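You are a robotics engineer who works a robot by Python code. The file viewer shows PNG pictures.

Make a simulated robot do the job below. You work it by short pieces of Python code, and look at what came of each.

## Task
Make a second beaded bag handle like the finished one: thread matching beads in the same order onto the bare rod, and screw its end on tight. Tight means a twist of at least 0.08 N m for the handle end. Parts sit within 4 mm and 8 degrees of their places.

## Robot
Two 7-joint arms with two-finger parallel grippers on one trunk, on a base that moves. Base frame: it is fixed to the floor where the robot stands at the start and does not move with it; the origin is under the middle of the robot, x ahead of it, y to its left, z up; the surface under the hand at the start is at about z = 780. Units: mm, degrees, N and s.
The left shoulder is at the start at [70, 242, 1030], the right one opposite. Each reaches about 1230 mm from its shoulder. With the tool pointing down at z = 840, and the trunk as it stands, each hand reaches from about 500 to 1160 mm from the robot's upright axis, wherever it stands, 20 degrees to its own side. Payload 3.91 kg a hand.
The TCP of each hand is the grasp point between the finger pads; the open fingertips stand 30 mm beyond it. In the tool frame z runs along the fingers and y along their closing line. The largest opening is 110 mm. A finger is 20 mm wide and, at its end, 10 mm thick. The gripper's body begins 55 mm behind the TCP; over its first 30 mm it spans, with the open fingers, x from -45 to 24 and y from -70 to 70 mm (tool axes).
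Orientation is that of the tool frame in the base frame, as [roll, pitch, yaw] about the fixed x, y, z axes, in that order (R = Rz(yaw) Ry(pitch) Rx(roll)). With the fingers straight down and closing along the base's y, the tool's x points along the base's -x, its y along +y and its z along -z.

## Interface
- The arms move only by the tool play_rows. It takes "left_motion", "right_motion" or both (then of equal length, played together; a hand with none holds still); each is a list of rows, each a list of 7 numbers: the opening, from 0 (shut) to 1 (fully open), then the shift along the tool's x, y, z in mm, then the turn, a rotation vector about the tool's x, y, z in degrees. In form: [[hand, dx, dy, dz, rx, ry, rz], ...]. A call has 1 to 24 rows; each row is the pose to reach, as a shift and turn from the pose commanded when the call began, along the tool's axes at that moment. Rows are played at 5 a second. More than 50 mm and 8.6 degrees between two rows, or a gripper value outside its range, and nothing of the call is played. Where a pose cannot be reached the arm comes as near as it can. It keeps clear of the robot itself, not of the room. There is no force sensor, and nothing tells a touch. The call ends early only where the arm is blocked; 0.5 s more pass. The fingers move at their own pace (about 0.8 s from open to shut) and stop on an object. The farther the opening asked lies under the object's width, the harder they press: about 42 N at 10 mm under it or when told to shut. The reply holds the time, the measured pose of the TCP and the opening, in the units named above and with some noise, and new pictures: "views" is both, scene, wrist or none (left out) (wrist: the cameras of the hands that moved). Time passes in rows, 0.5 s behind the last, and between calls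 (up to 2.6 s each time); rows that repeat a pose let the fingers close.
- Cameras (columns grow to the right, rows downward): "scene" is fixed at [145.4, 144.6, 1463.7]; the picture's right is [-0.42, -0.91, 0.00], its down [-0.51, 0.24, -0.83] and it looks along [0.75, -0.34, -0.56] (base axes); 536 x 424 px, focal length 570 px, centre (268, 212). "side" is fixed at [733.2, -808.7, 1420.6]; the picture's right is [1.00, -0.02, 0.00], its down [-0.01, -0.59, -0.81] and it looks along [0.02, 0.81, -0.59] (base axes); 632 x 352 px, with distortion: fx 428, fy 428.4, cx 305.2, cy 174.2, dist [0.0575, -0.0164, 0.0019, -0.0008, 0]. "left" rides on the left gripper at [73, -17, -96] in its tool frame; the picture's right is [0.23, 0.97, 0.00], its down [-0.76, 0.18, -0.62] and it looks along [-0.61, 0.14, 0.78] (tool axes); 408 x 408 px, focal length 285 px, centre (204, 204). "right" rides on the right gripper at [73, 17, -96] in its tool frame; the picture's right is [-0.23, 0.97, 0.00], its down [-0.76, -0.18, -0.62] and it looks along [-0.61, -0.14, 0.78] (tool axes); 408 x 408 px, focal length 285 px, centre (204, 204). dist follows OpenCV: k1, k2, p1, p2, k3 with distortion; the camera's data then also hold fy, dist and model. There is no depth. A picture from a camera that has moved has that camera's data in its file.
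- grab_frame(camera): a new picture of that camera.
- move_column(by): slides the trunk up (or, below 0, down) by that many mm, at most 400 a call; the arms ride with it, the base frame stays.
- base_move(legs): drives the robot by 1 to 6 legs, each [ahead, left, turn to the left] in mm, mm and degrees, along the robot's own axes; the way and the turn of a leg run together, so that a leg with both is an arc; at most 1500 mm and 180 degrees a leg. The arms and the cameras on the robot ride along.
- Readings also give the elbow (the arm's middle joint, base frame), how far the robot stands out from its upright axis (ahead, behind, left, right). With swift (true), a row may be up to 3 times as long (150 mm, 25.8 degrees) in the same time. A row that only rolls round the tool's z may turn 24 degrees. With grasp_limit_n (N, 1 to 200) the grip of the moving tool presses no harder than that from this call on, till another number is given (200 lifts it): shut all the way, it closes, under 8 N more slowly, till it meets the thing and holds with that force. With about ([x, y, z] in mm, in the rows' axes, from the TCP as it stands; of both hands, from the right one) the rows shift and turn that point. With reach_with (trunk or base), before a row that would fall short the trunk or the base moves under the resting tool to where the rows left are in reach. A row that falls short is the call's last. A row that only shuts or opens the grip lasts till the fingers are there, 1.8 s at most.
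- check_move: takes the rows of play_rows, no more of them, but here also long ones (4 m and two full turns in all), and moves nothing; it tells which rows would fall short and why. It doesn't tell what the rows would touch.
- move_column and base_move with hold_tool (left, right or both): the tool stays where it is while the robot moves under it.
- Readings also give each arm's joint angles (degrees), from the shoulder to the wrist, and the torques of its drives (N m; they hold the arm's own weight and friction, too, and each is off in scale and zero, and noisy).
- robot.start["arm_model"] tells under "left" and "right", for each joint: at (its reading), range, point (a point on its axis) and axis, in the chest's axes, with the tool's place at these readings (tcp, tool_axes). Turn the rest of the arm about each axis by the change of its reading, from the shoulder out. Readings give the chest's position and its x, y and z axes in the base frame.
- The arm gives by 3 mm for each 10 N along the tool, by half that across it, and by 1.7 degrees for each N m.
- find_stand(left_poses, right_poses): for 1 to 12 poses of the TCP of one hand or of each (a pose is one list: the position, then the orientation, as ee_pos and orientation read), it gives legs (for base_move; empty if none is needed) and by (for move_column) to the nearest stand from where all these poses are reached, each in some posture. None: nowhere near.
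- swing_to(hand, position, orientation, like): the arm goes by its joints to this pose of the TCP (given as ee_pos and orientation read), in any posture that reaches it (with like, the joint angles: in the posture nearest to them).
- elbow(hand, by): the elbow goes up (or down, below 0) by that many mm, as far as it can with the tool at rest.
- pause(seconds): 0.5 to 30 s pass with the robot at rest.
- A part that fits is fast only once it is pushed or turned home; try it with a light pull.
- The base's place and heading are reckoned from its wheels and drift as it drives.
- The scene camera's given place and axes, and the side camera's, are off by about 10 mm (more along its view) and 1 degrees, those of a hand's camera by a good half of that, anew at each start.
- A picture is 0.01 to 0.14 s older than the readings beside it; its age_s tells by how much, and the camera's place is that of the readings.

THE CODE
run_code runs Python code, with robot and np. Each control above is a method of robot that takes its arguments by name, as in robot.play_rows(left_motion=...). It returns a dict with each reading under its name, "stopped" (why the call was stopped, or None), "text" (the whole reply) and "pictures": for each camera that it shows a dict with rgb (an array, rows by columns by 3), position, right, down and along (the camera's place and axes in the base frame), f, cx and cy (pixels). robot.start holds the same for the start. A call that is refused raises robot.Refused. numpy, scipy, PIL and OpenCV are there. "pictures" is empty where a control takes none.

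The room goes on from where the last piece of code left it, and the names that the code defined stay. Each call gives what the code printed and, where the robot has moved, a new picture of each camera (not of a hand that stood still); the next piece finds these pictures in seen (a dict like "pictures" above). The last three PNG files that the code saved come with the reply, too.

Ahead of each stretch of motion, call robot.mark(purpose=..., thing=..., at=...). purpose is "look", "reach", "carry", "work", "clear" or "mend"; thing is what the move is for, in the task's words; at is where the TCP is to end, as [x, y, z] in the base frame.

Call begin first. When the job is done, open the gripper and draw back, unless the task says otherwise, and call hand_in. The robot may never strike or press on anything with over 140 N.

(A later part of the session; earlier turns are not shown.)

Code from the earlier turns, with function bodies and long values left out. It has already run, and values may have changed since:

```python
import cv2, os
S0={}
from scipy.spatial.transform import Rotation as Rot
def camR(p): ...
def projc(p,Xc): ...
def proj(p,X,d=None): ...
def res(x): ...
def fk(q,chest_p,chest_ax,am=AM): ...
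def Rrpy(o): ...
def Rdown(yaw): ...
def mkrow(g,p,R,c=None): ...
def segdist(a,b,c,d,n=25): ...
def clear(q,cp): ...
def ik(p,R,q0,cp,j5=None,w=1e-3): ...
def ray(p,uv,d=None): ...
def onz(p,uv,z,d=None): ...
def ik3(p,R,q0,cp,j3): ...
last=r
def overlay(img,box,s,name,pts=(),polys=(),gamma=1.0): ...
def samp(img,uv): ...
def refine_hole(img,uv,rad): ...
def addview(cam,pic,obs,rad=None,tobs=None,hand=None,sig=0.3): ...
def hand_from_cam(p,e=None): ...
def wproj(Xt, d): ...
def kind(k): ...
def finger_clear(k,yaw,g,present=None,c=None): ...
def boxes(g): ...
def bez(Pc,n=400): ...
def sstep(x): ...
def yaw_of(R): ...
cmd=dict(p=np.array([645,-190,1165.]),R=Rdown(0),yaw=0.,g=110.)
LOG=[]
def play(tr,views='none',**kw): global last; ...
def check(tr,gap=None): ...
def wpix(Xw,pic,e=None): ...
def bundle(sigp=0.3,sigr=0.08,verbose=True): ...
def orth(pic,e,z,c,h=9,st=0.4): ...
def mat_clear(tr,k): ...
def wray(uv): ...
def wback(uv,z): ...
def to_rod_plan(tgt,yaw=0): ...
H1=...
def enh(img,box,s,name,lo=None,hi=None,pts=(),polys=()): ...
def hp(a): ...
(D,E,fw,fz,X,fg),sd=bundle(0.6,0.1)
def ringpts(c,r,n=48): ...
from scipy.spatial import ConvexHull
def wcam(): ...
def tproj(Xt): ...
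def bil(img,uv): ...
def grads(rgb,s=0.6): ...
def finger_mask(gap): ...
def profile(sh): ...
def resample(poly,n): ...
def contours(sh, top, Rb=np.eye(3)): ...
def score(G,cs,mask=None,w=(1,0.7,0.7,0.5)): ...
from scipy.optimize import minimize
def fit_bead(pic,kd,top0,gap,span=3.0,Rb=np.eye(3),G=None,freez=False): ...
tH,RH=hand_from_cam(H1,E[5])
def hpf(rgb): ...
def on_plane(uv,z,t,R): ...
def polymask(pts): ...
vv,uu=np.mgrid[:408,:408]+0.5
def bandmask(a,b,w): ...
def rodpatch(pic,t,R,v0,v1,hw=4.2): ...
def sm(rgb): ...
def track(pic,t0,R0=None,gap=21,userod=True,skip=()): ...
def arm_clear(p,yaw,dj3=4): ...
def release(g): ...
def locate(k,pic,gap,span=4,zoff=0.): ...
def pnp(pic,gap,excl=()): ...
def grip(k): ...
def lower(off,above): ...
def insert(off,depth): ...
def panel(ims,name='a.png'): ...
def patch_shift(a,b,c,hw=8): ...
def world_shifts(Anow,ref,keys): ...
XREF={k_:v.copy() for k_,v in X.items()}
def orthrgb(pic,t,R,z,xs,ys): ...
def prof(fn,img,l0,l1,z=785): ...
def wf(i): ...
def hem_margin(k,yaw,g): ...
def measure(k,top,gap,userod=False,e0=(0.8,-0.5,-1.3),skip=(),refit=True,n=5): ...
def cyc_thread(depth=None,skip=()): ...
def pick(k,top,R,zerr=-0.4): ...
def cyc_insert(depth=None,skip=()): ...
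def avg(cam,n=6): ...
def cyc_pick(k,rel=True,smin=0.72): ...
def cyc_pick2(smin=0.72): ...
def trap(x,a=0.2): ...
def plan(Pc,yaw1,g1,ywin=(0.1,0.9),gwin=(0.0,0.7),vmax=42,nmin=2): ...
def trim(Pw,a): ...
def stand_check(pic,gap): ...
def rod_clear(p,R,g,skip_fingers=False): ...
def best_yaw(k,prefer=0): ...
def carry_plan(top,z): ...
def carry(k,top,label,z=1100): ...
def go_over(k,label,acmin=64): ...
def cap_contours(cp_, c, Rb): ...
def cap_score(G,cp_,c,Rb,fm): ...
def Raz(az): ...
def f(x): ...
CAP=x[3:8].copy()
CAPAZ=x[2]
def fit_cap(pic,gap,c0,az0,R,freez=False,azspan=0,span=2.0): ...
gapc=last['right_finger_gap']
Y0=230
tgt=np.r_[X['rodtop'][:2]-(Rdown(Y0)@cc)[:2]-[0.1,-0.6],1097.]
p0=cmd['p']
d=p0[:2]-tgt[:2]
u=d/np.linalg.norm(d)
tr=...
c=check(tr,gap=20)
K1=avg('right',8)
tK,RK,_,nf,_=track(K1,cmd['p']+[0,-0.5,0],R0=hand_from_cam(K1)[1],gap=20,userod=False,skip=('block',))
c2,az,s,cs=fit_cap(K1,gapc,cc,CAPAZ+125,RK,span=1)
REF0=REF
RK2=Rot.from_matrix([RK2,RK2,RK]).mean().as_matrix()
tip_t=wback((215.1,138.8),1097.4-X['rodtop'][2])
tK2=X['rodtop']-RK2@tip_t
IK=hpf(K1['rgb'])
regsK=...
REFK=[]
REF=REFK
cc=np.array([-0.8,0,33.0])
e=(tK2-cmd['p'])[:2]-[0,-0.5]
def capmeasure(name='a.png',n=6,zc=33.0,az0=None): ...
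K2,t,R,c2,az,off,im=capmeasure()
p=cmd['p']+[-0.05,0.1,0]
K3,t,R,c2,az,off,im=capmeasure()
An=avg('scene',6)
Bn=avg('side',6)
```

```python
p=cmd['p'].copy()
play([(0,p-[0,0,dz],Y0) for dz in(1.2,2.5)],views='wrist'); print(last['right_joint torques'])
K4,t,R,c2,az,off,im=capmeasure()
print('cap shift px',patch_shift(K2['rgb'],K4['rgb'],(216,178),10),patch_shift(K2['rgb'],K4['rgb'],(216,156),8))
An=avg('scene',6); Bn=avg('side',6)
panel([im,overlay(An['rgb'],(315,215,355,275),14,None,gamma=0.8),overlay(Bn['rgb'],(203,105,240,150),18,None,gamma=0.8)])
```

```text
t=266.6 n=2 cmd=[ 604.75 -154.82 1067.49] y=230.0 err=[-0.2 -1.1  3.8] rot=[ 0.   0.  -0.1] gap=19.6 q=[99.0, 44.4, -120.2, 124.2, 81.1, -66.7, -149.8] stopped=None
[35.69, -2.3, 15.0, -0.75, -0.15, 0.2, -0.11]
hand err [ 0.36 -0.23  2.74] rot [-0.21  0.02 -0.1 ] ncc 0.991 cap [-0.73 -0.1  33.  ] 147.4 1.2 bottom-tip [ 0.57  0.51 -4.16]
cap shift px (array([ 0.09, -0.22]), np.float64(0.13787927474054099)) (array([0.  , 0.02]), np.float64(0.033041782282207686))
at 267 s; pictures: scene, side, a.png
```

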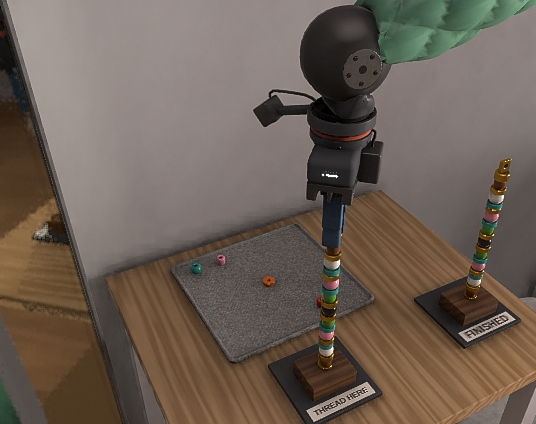

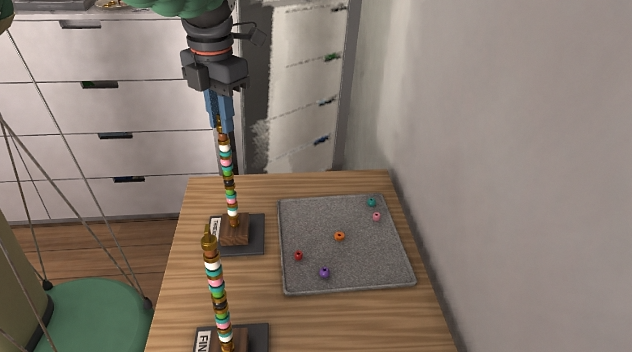

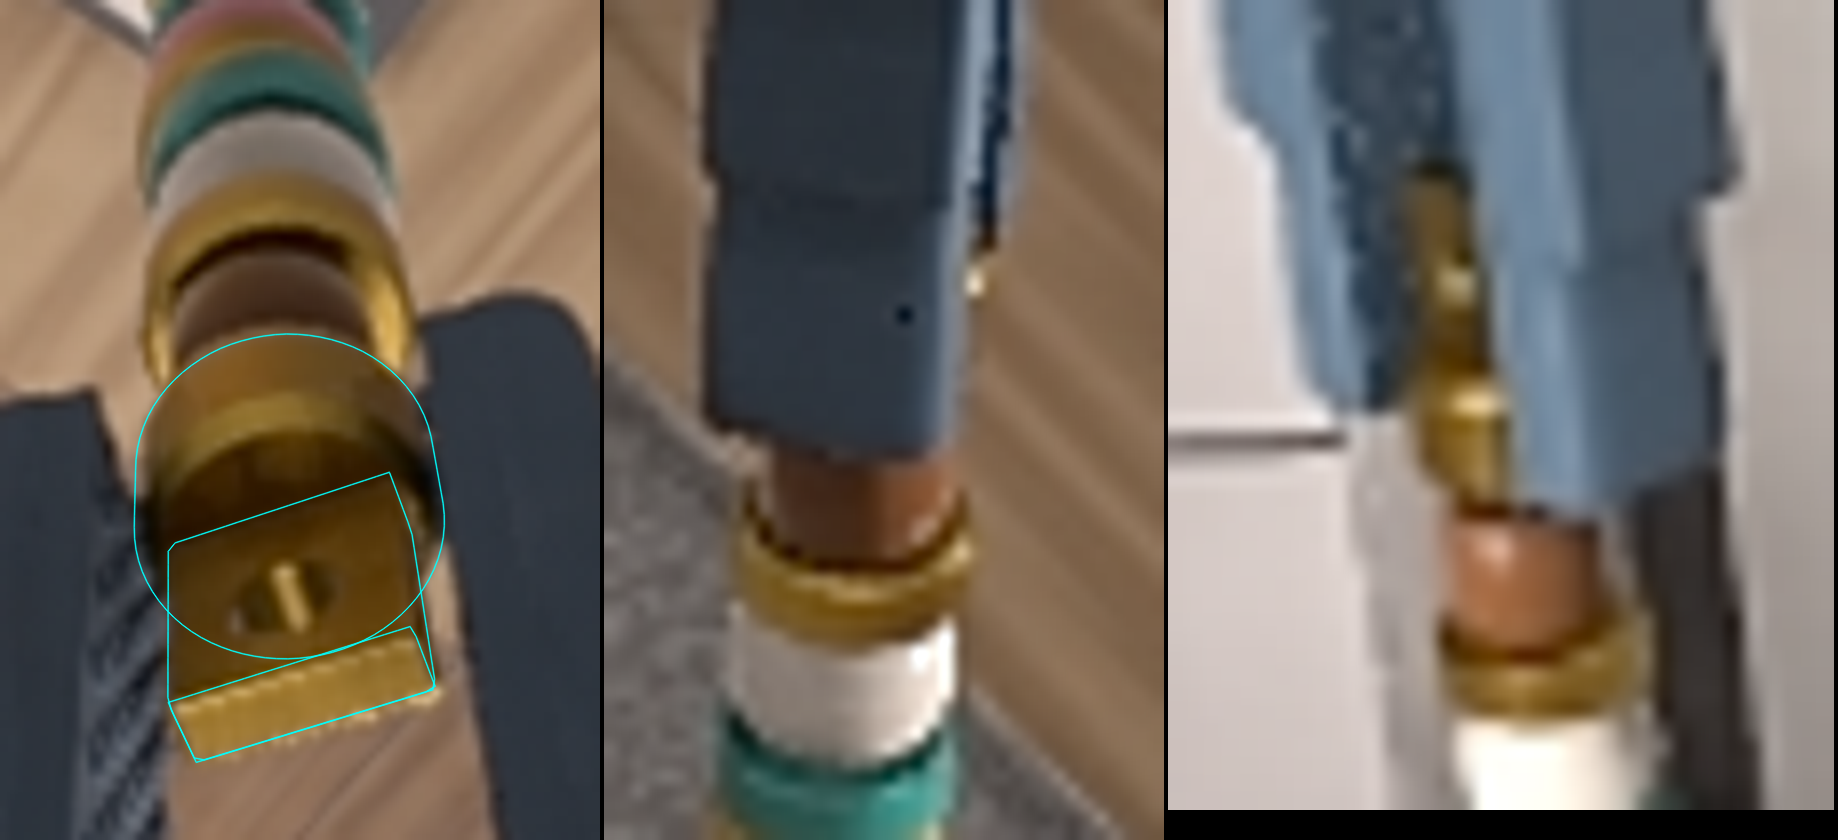

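```python
SREF=avg('scene',8) if False else S0['scene']
for nm,uv in dict(p1=(160+543/5,200+828/5),p2=(160+1110/5,200+962/5),p3=(160+735/5,200+1050/5),p4=(160+1040/5,200+912/5)).items(): XREF[nm]=onz(S0['scene'],uv,788,D['scene'])
def stand_state():
    A_=avg('scene',4); w=world_shifts(A_,S0['scene'],['b1','b3','b4','p1','p2','p3','p4'])
    Pp=np.array([XREF[j][:2] for j in w]); d=np.array([v[0] for v in w.values()]); c=Pp-X['rodbase'][:2]
    M=np.zeros((2*len(c),3)); M[0::2,0]=1; M[1::2,1]=1; M[0::2,2]=-c[:,1]; M[1::2,2]=c[:,0]
    s_=np.linalg.lstsq(M,d.ravel(),rcond=None)[0]
    print('stand shift',s_[:2].round(2),'turn deg',round(np.degrees(s_[2]),2),'max patch err',round(max(v[1] for v in w.values()),2)); return A_,np.degrees(s_[2])
stand_state()
REF=REFK+[r_ for r_ in REF0 if r_[3]!='block']
def turn(dyaw,step=15,dz=0,**kw):
    global last
    n=int(np.ceil(abs(dyaw)/step*(1.2 if abs(dyaw)>40 else 1))); f=trap(np.arange(1,n+1)/n,0.15) if n>3 else np.arange(1,n+1)/n
    ab=np.array([cc[0],0,33.]); cen=cmd['p']+cmd['R']@ab; y1=cmd['yaw']+dyaw
    rows=[[cmd['g']/110,0,0,float(dz*fi),0,0,float(-dyaw*fi)] for fi in f]
    r=robot.play_rows(right_motion=rows,about=[float(v) for v in ab],views='wrist',**kw); last=r
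    cmd.update(yaw=float(y1),R=Rdown(y1),p=cen-[0,0,dz]-Rdown(y1)@ab); LOG.append((dict(cmd),{k:v for k,v in r.items() if k!='pictures'}))
    print(f"t={r['time']} n={n} cmd={cmd['p'].round(2)} y={y1} err={(np.array(r['right_ee_pos'])-cmd['p']).round(1)} rot={np.degrees(Rot.from_matrix(Rrpy(r['right_orientation'])@cmd['R'].T).as_rotvec()).round(2)} gap={r['right_finger_gap']} q={r['right_joint angles']} tq={r['right_joint torques']} {r['stopped']}")
    if r['stopped'] or 'short' in r['text']: print(r['text']); raise RuntimeError('stopped')
REL=-83.3; ZC=33.0
def capstate(azspan=0,n=6):
    global REL
    K=avg('right',n); t,R,_,nf,_=track(K,cmd['p']+[0,-0.4,1.2],R0=Rdown(cmd['yaw']),gap=22,userod=False)
    c2,az,s,cs=fit_cap(K,last['right_finger_gap'],np.array([cc[0],0,ZC]),cmd['yaw']+REL,Rdown(cmd['yaw']),azspan=azspan,span=1)
    REL=az-cmd['yaw']
    print('hand err',(t-cmd['p']).round(2),'cam z err',round(hand_from_cam(K)[0][2]-cmd['p'][2],1),'ncc',round(nf,3),'| cap',c2.round(2),'rel az',round(REL,1),'abs az',round(az,1),round(s,2),'| bottom',(t+R@c2-X['rodtop']).round(2))
    A_,rot=stand_state()
    panel([overlay(K['rgb'],(180,100,255,205),8,None,[],cs,gamma=0.8),overlay(A_['rgb'],(315,215,355,275),14,None,gamma=0.8),overlay(avg('side',4)['rgb'],(203,105,240,150),18,None,gamma=0.8)])
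    return K
robot.mark(purpose="work",thing="handle end: screw it on",at=[float(v) for v in cmd['p']])
turn(-90)
K5=capstate()
```

```text
stand shift [-0.01 -0.  ] turn deg 0.02 max patch err 0.13
t=268.7 n=8 cmd=[ 604.85 -155.94 1067.49] y=140.0 err=[-0.4  0.6 -0.5] rot=[-0.   0.   0.3] gap=19.6 q=[95.1, 45.8, -116.2, 124.1, 79.3, -69.2, -60.6] tq=[39.41, -1.73, 17.87, 0.36, -0.15, 0.13, -0.13] None
hand err [-0.98  0.57  2.27] cam z err -1.5 ncc 0.542 | cap [ 1.16 -0.6  33.  ] rel az -79.0 abs az 61.0 1.04 | bottom [ 1.34  0.31 -4.62]
stand shift [-0.03  0.  ] turn deg 0.01 max patch err 0.13
at 269 s; pictures: scene, right, side, a.png
```

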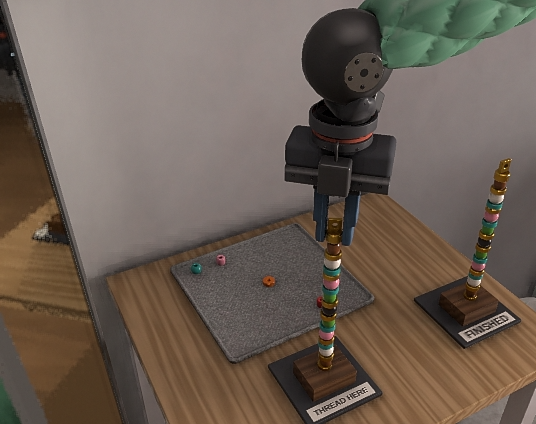

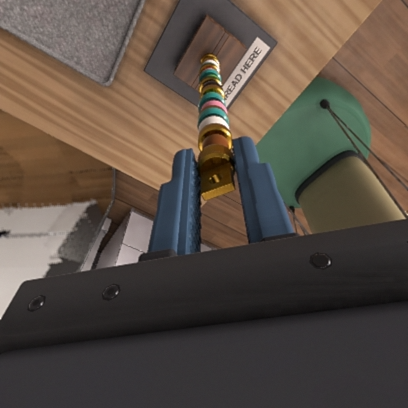

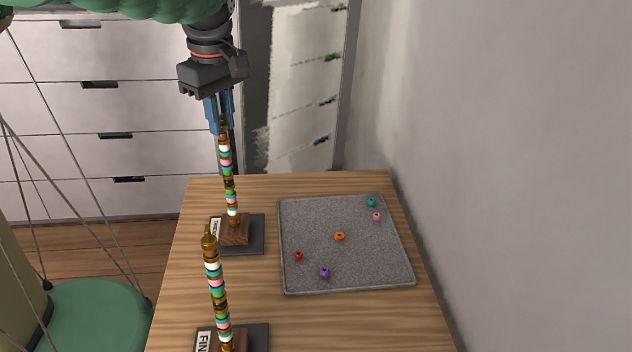

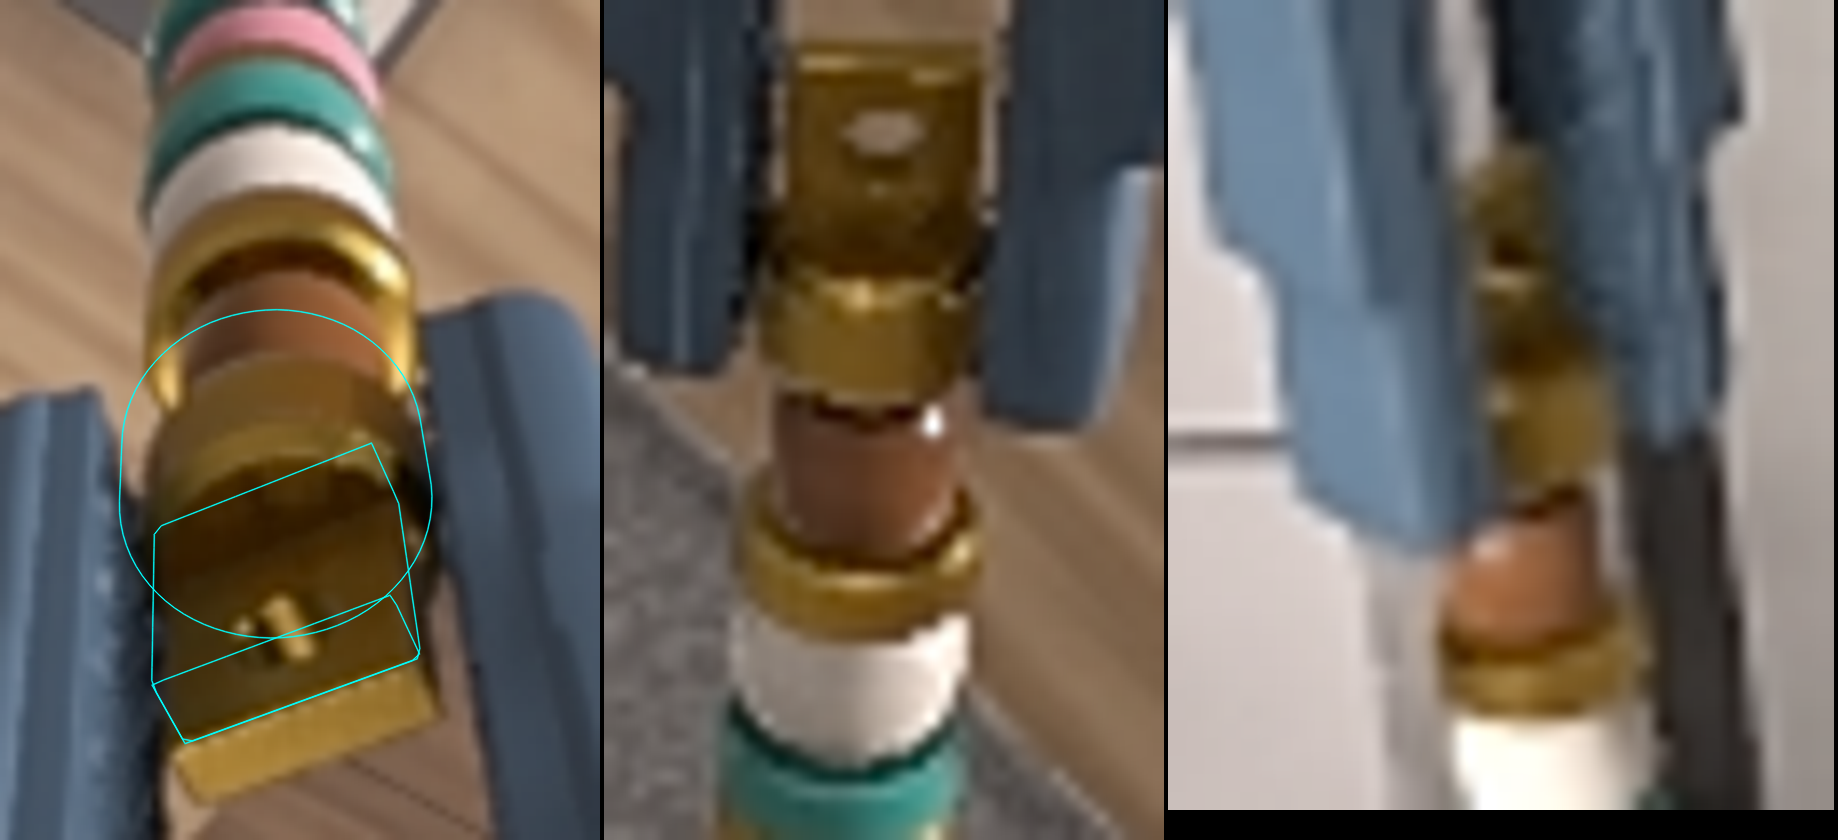

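```python
def cap_world_contours(fn,c,az):
    Rr,hc,w,th,H=CAP; Rb=Raz(az)
    ring=lambda z,r,n=72:fn(ringpts([0,0,z],r,n)+c)
    uv=np.vstack([ring(0,Rr-.6),ring(.6,Rr),ring(hc-1,Rr),ring(hc,Rr-1)]); hull=uv[ConvexHull(uv).vertices]
    box=np.array([[sx*w/2,sy*th/2,z] for z in(H,hc) for sx,sy in((1,1),(1,-1),(-1,-1),(-1,1))]); b=fn(box@Rb.T+c)
    return [hull,b[:4],b[ConvexHull(b).vertices]]
A5=avg('scene',10); B5=avg('side',10)
fs=lambda Pw:proj(A5,Pw,D['scene']); fb=lambda Pw:proj(B5,Pw,D['side'])
rx=X['rodtop'][:2]
im=[overlay(A5['rgb'],(320,213,350,263),18,None,[],cap_world_contours(fs,np.r_[rx,1036.5],60)+[fs(ringpts([*rx,1018.7],10))],gamma=0.7),
    overlay(A5['rgb'],(487,152,517,202),18,None,[],cap_world_contours(fs,np.r_[X['ftop'][:2],1035.5],90)+[fs(ringpts([*X['ftop'][:2],1018.7],10))],gamma=0.7)]
R5=Rdown(cmd['yaw'])
c5,az5,s5,cs5=fit_cap(K5,19.6,np.array([-0.8,0,29.3]),cmd['yaw']-79,R5,span=1); print(c5,az5-cmd['yaw'],s5)
im.append(overlay(K5['rgb'],(180,110,255,210),9,None,[],cs5,gamma=0.7))
panel(im)
```

```text
[-0.98 -0.01 29.3 ] -80.36015299908289 1.2120383526942944
at 269 s; pictures: a.png
```

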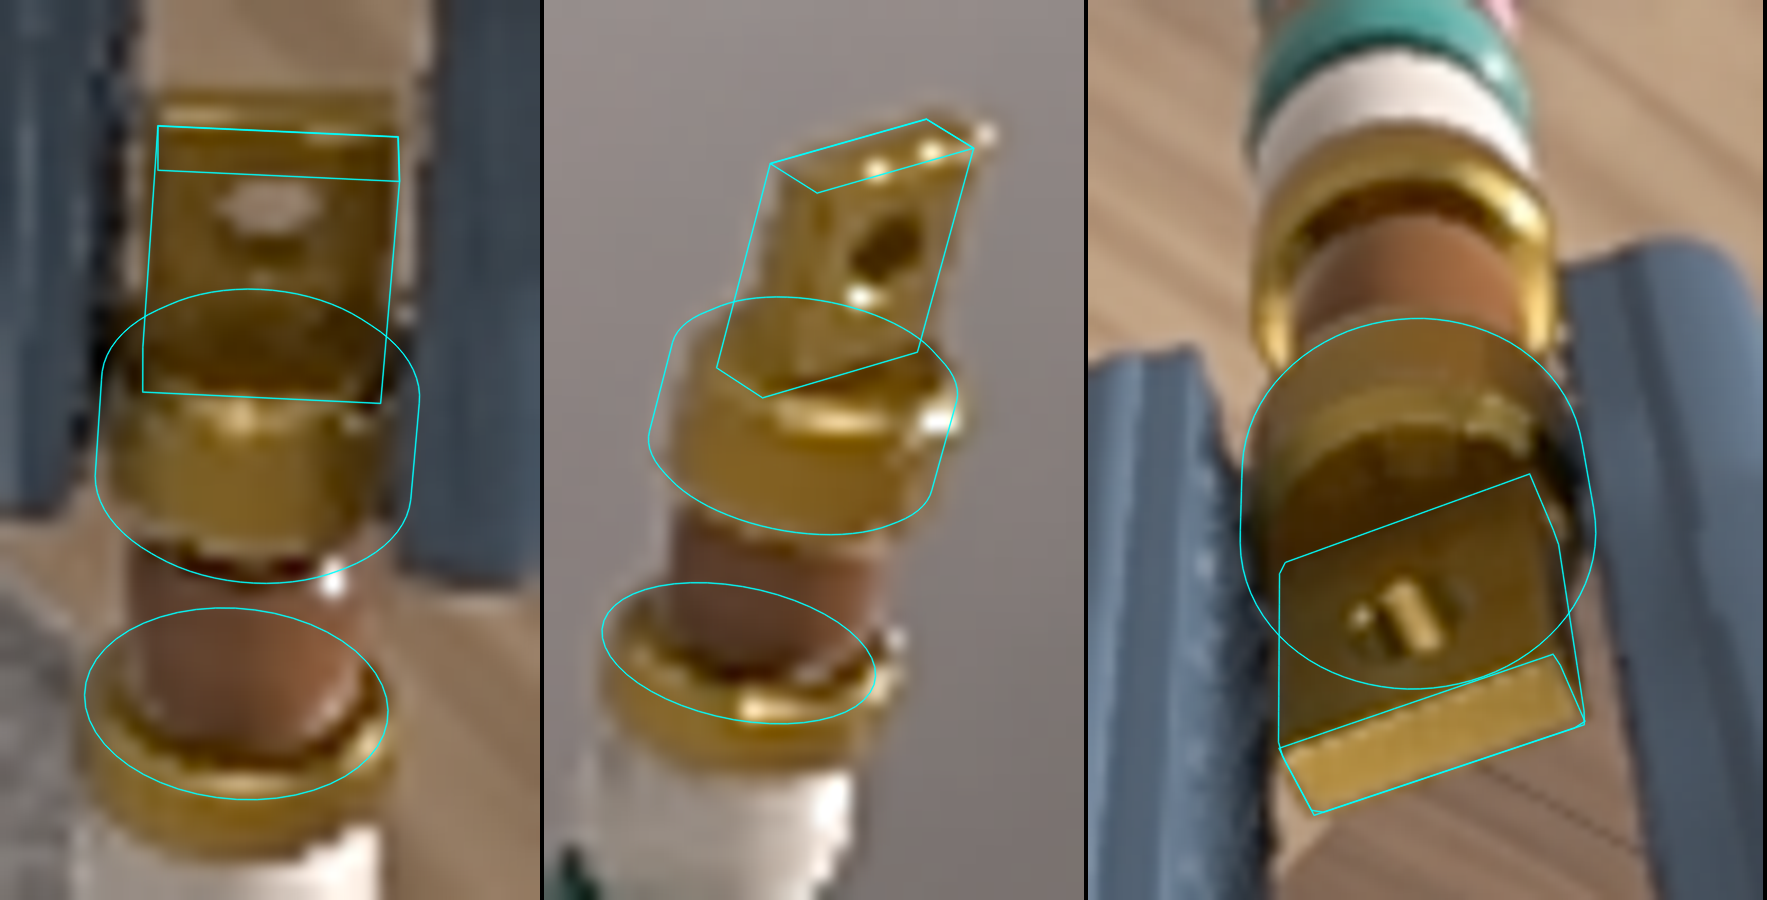

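```python
im=[overlay(Bn['rgb'],(208,110,236,150),22,None,[],cap_world_contours(fb,np.r_[rx,1037.3],147),gamma=0.8),overlay(B5['rgb'],(208,110,236,150),22,None,[],cap_world_contours(fb,np.r_[rx,1037.3],60),gamma=0.8)]
panel(im,'a.png')
for nm,rf in[('K',REFK)]+[(r_[3]+'0',[r_]) for r_ in REF0]:
    REF=rf
    try:
        t,R,_,nf,_=track(K5,cmd['p']+[0,-0.4,-0.5],R0=Rdown(cmd['yaw']),gap=22,userod=False); print(nm,(t-cmd['p']).round(2),round(nf,2))
    except Exception as ex: print(nm,'-')
R5=Rdown(140); t5=cmd['p']+[0,-0.4,-0.5]
def ortho(pic,t,R,z,gap=22):
    xs=np.arange(440,760,0.5); ys=np.arange(-330,80,0.5); G=np.stack(np.meshgrid(xs,ys),-1); Pw=np.c_[G.reshape(-1,2),np.full(G.shape[0]*G.shape[1],z)]
    uv=tproj((Pw-t)@R); ok=((uv>0)&(uv<408)).all(1)&(((Pw-t)@R-wcam()[0])@wcam()[1][:,2]>0)
    return (np.stack([bil(pic['rgb'][...,c].astype(float),uv) for c in range(3)],-1)*ok[:,None]).reshape(len(ys),len(xs),3).astype(np.uint8)
panel([ortho(H1,tH,RH,780),ortho(K1,tK2,RK2,780),ortho(K5,t5,R5,780)],'b.png')
```

```text
K [ 5.71 -3.06 -1.46] 0.4
label0 [12.68 15.08 -1.58] 0.72
block0 [68.15 29.23 -7.49] 0.17
tabL0 [-0.55 -0.67 -1.3 ] 0.94
tabR0 [-0.22  0.81  3.98] 0.96
tabL20 -
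flabel0 -
plate0 [ 60.14  -3.16 -15.27] 0.81
at 269 s; pictures: a.png, b.png
```

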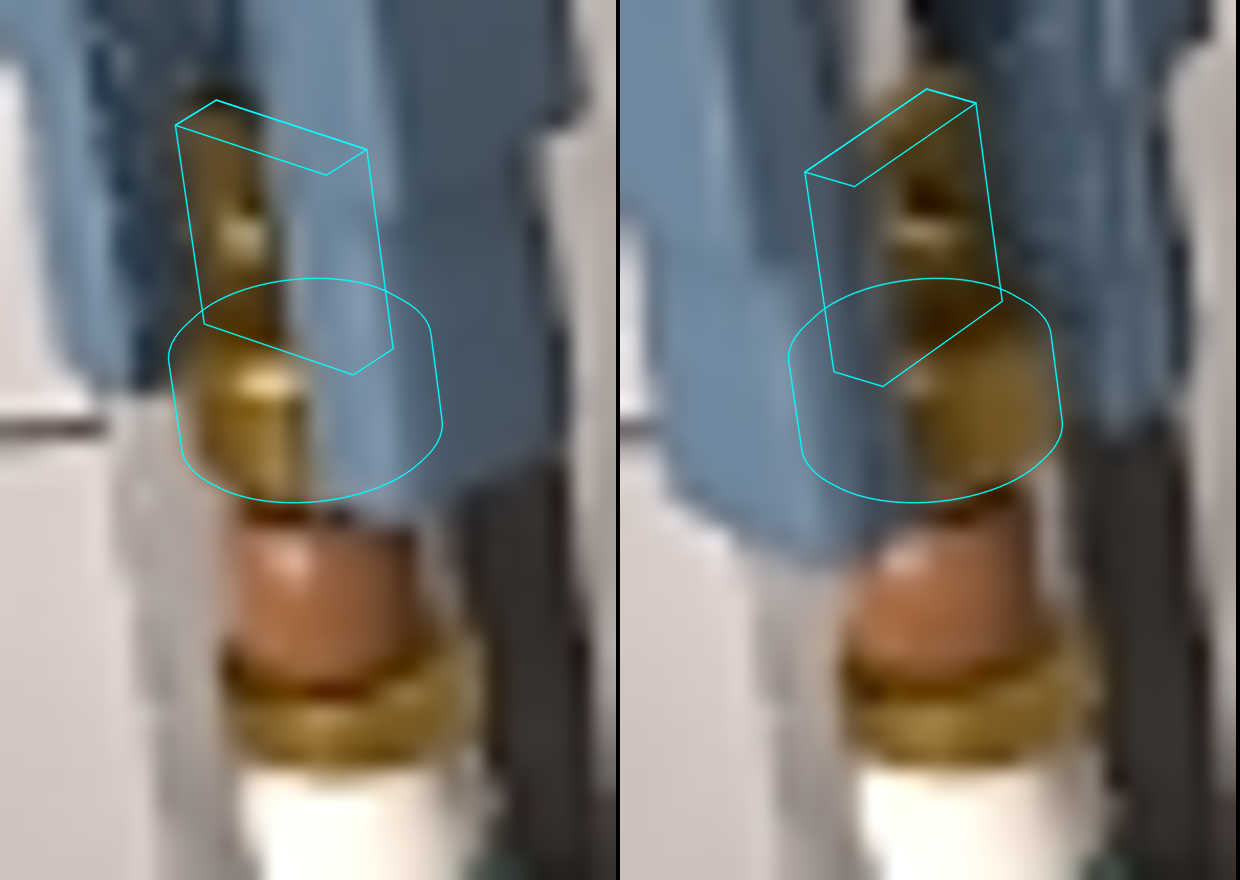

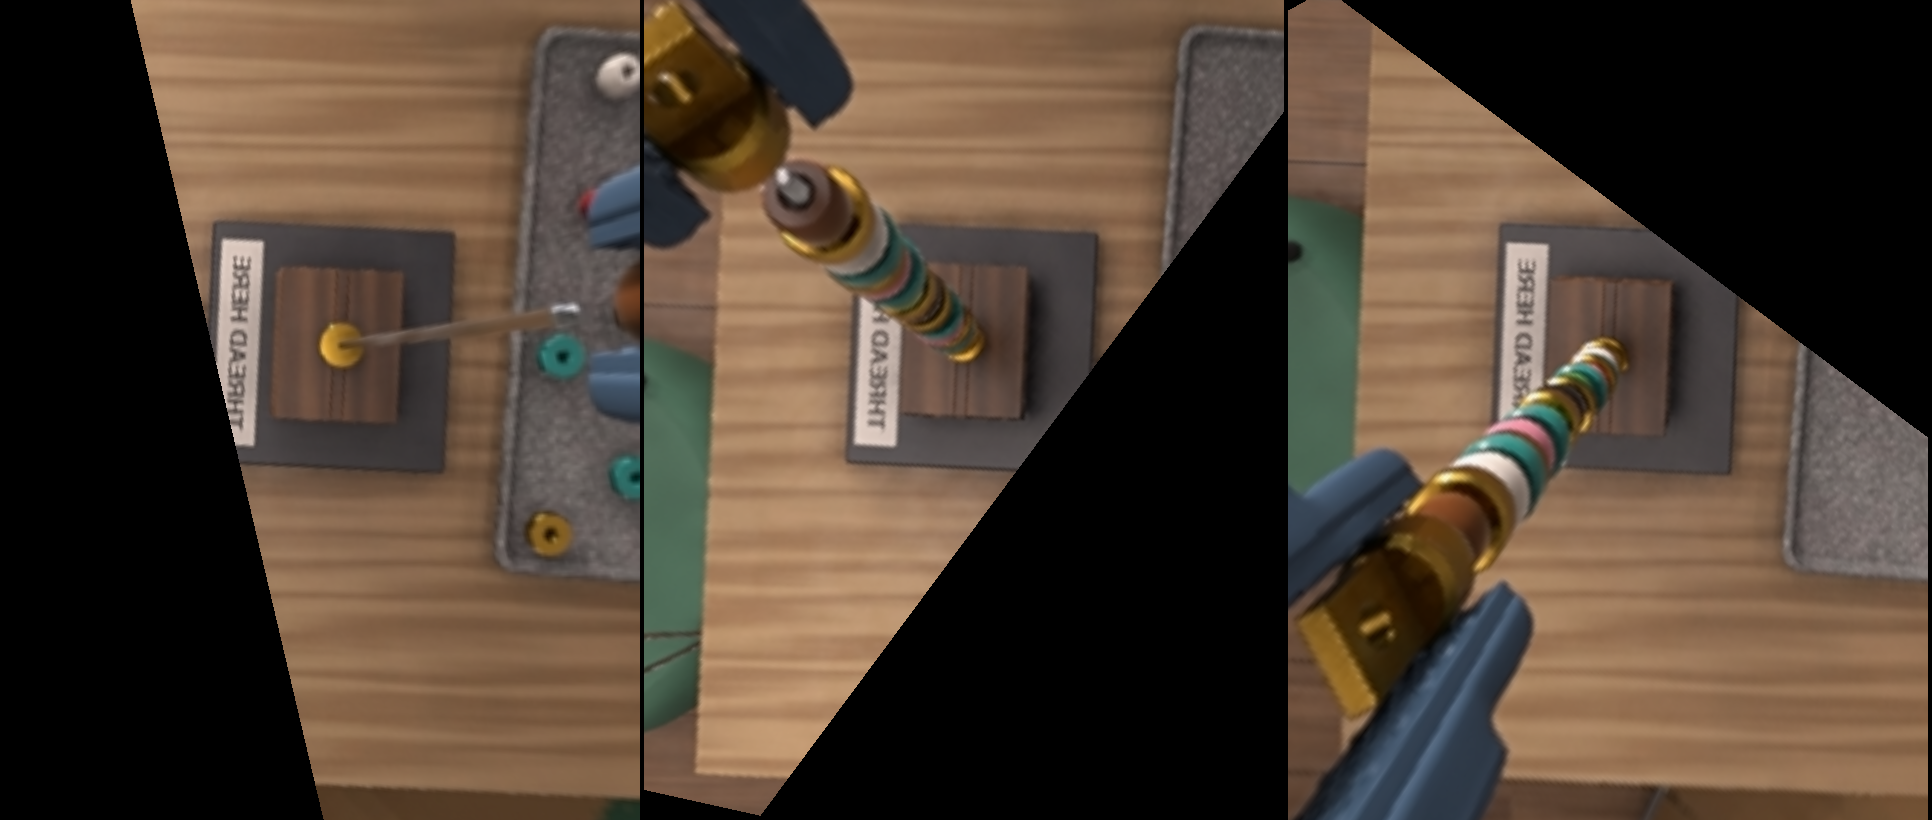

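```python
ZC=29.2; REL=-80.4; cc=np.array([-0.8,0,33.])
def turn(dyaw,step=15,dz=0,**kw):
    global last
    n=int(np.ceil(abs(dyaw)/step*(1.2 if abs(dyaw)>40 else 1))); f=trap(np.arange(1,n+1)/n,0.15) if n>3 else np.arange(1,n+1)/n
    ab=np.array([cc[0],0,33.]); cen=cmd['p']+cmd['R']@ab; y1=cmd['yaw']+dyaw
    rows=([[cmd['g']/110,0,0,float(dz),0,0,float(-dyaw*f[0]/2)]] if dz else [])+[[cmd['g']/110,0,0,float(dz),0,0,float(-dyaw*fi)] for fi in f]
    r=robot.play_rows(right_motion=rows,about=[float(v) for v in ab],views='wrist',**kw); last=r
    cmd.update(yaw=float(y1),R=Rdown(y1),p=cen-[0,0,dz]-Rdown(y1)@ab); LOG.append((dict(cmd),{k:v for k,v in r.items() if k!='pictures'}))
    print(f"t={r['time']} n={n} cmd={cmd['p'].round(2)} y={y1} err={(np.array(r['right_ee_pos'])-cmd['p']).round(1)} rot={np.degrees(Rot.from_matrix(Rrpy(r['right_orientation'])@cmd['R'].T).as_rotvec()).round(2)} gap={r['right_finger_gap']} q={r['right_joint angles']} tq={r['right_joint torques']} {r['stopped']}")
    if r['stopped'] or 'short' in r['text']: print(r['text']); raise RuntimeError('stopped')
REF=[r_ for r_ in REF0 if r_[3]!='block']
def capstate(azspan=6,n=6,trk=True):
    global REL,ZC,KA,KB
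    K=avg('right',n); R=Rdown(cmd['yaw']); G=grads(K['rgb']); fm=cv2.dilate(finger_mask(last['right_finger_gap']),np.ones((2,2))).astype(float)
    f=lambda x:-cap_score(G,CAP,np.array([-0.85,x[2],x[0]]),R.T@Raz(cmd['yaw']+x[1]),fm)
    x0=np.array(min([(ZC+dz,REL+da,0) for dz in np.arange(-5,4.1,1) for da in np.arange(-azspan,azspan+.1,4)],key=f))
    o=minimize(f,x0,method='Nelder-Mead',options=dict(initial_simplex=x0+np.vstack([np.zeros(3),np.diag([.5,2,.3])]),xatol=.02,fatol=1e-4)); ZC,REL=o.x[:2]
    cs=cap_contours(CAP,np.array([-0.85,o.x[2],ZC]),R.T@Raz(cmd['yaw']+REL))[0]
    zr=(hand_from_cam(K)[0][2]+last['right_ee_pos'][2])/2
    msg=f"in hand z {ZC:.2f} y {o.x[2]:.2f} rel az {REL:.1f} abs az {cmd['yaw']+REL:.1f} s {-o.fun:.2f} | read z err {zr-cmd['p'][2]:.1f} bottom {zr-ZC:.1f}"
    if trk:
        t,_,_,nf,_=track(K,cmd['p']+[0,-0.4,0.3],R0=R,gap=22,userod=False); msg+=f" | track err {(t-cmd['p']).round(2)} ncc {nf:.2f} bottom {t[2]-ZC:.1f}"
    print(msg)
    KA,rot=stand_state(); KB=avg('side',6); az=cmd['yaw']+REL
    panel([overlay(K['rgb'],(180,110,255,215),8,None,[],cs,gamma=0.8),overlay(KA['rgb'],(320,213,350,263),17,None,[],cap_world_contours(fs,np.r_[rx,1037.3],az)[:2],gamma=0.7),overlay(KB['rgb'],(208,110,236,150),21,None,[],cap_world_contours(fb,np.r_[rx,1037.3],az)[:2],gamma=0.8)])
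    return K
turn(-140,dz=1.5)
K6=capstate()
```

```text
t=271.8 n=12 cmd=[ 603.44 -155.43 1065.99] y=0.0 err=[-0.1 -0.5  0.9] rot=[0.2 0.2 0.2] gap=19.6 q=[88.8, 47.6, -108.6, 124.2, 77.7, -74.2, 78.2] tq=[39.16, 0.54, 18.73, 1.03, 0.06, 0.13, -0.11] None
in hand z 28.27 y 0.06 rel az -78.5 abs az -78.5 s 1.26 | read z err 0.6 bottom 1038.4 | track err [ 0.9  -1.67  0.41] ncc 0.99 bottom 1038.1
stand shift [-0.03 -0.  ] turn deg 0.0 max patch err 0.12
at 272 s; pictures: scene, right, side, a.png
```

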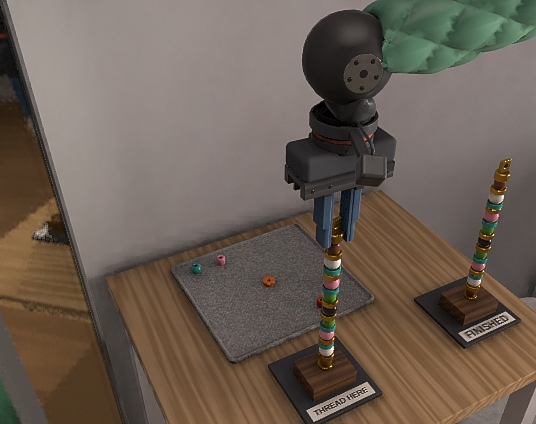

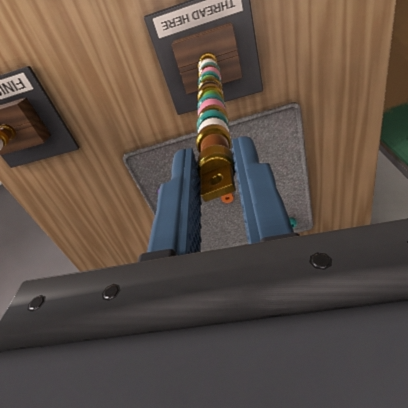

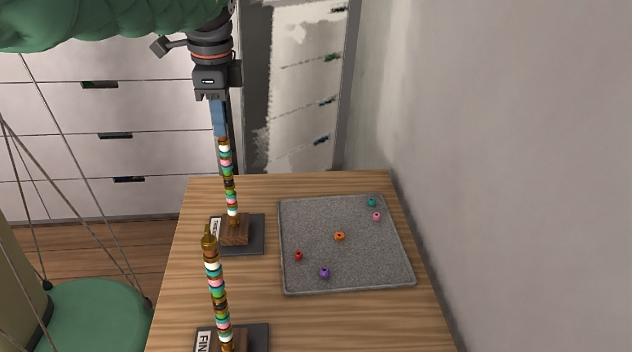

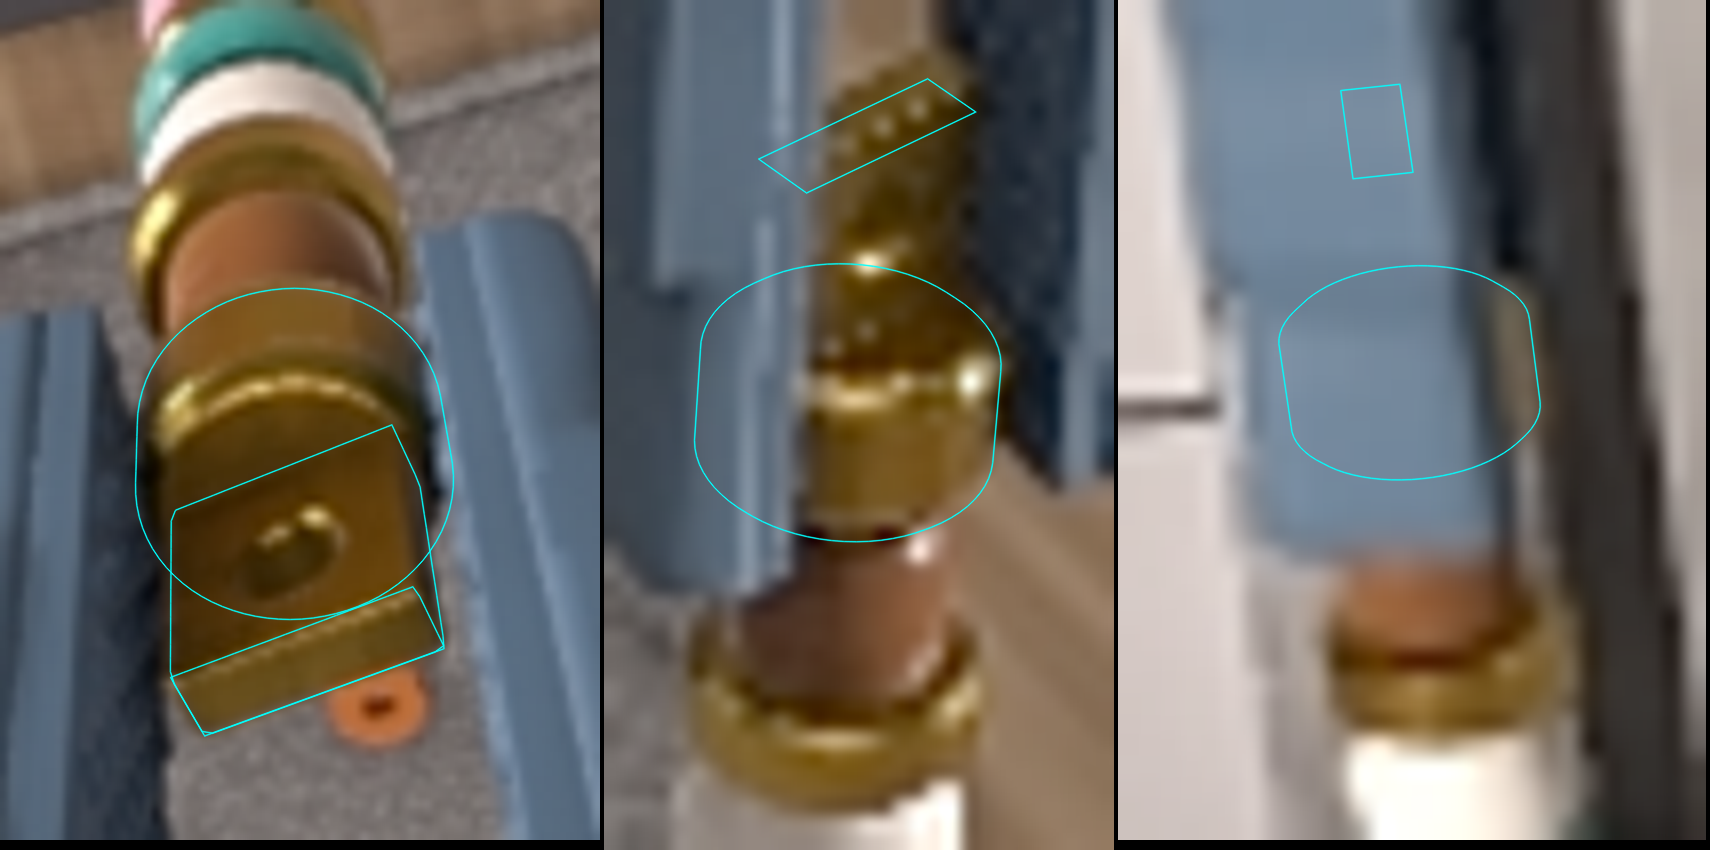

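```python
A6=avg('scene',10); B6=avg('side',10)
Aref=ST_ref=None
for z in(830,880,930,980,1005,1014):
    cs_=proj(A5,[*rx,z],D['scene'])[0]; cb_=proj(B5,[*rx,z],D['side'])[0]
    print(z,'scene K4->K5',patch_shift(An['rgb'],A5['rgb'],cs_,6)[0].round(2),'K4->K6',patch_shift(An['rgb'],A6['rgb'],cs_,6)[0].round(2),'| side',patch_shift(Bn['rgb'],B5['rgb'],cb_,4)[0].round(2),patch_shift(Bn['rgb'],B6['rgb'],cb_,4)[0].round(2))
# earlier free-standing stack (before the last bead)
t,R,_,nf,_=track(K6,cmd['p']+[0,-0.4,0.3],R0=Rdown(0),gap=22,userod=False)
print(t,np.degrees(Rot.from_matrix(R@Rdown(0).T).as_rotvec()))
G=grads(K6['rgb']); fm=cv2.dilate(finger_mask(19.6),np.ones((2,2))).astype(float)
for z in(27,28,29,30,31):
    f=lambda x:-cap_score(G,CAP,np.array([x[0],x[1],z]),Rot.from_rotvec([0,np.radians(x[3]),0]).as_matrix()@R.T@Raz(x[2]),fm)
    x0=np.array([-0.85-(z-28.3)*0.6,0,-78.5,0]); o=minimize(f,x0,method='Nelder-Mead',options=dict(initial_simplex=x0+np.vstack([np.zeros(4),np.diag([.4,.3,2,2])])))
    print(z,o.x.round(2),round(o.fun,3))
a=overlay(K6['rgb'],(185,110,250,210),12,None,[],[tproj((ringpts([*rx,z],r_)-t)@R) for z,r_ in((1018.7,9.4),(1032.7,6.8))],gamma=0.6)
b=overlay(K5['rgb'],(185,110,250,210),12,None,gamma=0.6)
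panel([a,b])
```

```text
830 scene K4->K5 [ 0.11 -0.15] K4->K6 [ 0.17 -0.18] | side [-0.21 -0.39] [-0.18 -0.24]
880 scene K4->K5 [ 0.07 -0.25] K4->K6 [ 0.32 -0.29] | side [-0.23 -0.32] [-0.11 -0.1 ]
930 scene K4->K5 [ 0.24 -0.34] K4->K6 [ 0.63 -0.3 ] | side [-0.2  -0.26] [-0.15 -0.05]
980 scene K4->K5 [ 0.49 -0.42] K4->K6 [ 0.71 -0.44] | side [-0.28 -0.13] [-0.25  0.12]
1005 scene K4->K5 [ 0.39 -0.51] K4->K6 [ 0.55 -0.59] | side [-0.32 -0.18] [-0.11  0.05]
1014 scene K4->K5 [ 0.28 -0.46] K4->K6 [ 0.43 -0.54] | side [-0.16 -0.16] [-0.03  0.07]
[ 604.34 -157.09 1066.41] [0.19 0.15 0.2 ]
27 [ -0.25   0.04 -77.98  -0.48] -1.257
28 [ -0.73   0.01 -78.    -0.01] -1.26
29 [ -1.27  -0.05 -78.04   0.34] -1.26
30 [ -1.66  -0.1  -78.01   1.05] -1.255
31 [ -2.2   -0.16 -77.92   1.44] -1.247
at 272 s; pictures: a.png
```

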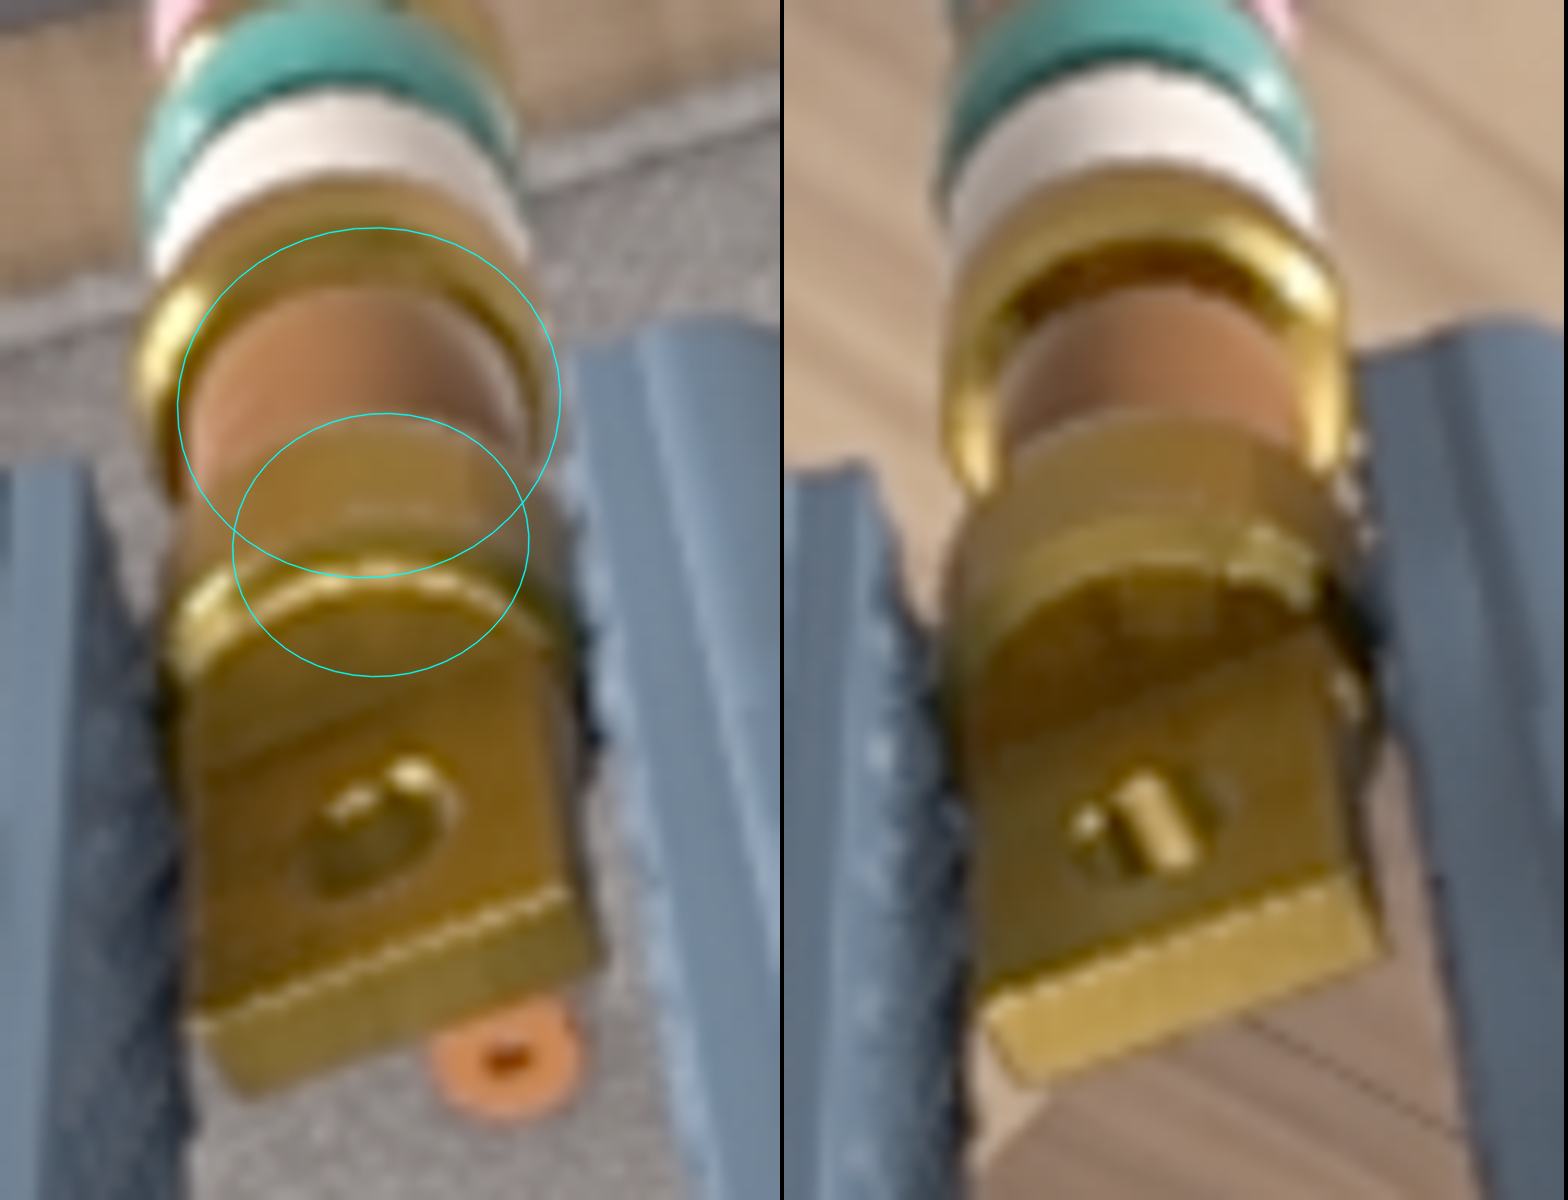

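```python
turn(-84,dz=1.0)
K7=capstate()
A7=avg('scene',10); B7=avg('side',10)
panel([overlay(P_['rgb'],(320,213,350,263),17,None,[],cap_world_contours(fs,np.r_[rx,1037.3],az_)[1:2],gamma=0.7) for P_,az_ in((A5,60),(A6,-78.5),(A7,cmd['yaw']+REL))],'b.png')
```

```text
t=273.8 n=7 cmd=[ 604.15 -154.63 1064.99] y=-84.0 err=[ 0.  -0.4  0. ] rot=[0.2  0.02 0.1 ] gap=19.6 q=[83.4, 48.4, -102.5, 124.0, 76.0, -78.0, 161.5] tq=[36.23, 2.17, 16.58, 1.64, -0.2, 0.02, -0.07] None
in hand z 27.97 y 0.10 rel az -79.7 abs az -163.7 s 1.10 | read z err 0.1 bottom 1037.1 | track err [ 0.37 -0.88  0.36] ncc 0.75 bottom 1037.4
stand shift [-0.03  0.  ] turn deg -0.01 max patch err 0.11
at 274 s; pictures: scene, right, side, a.png, b.png
```

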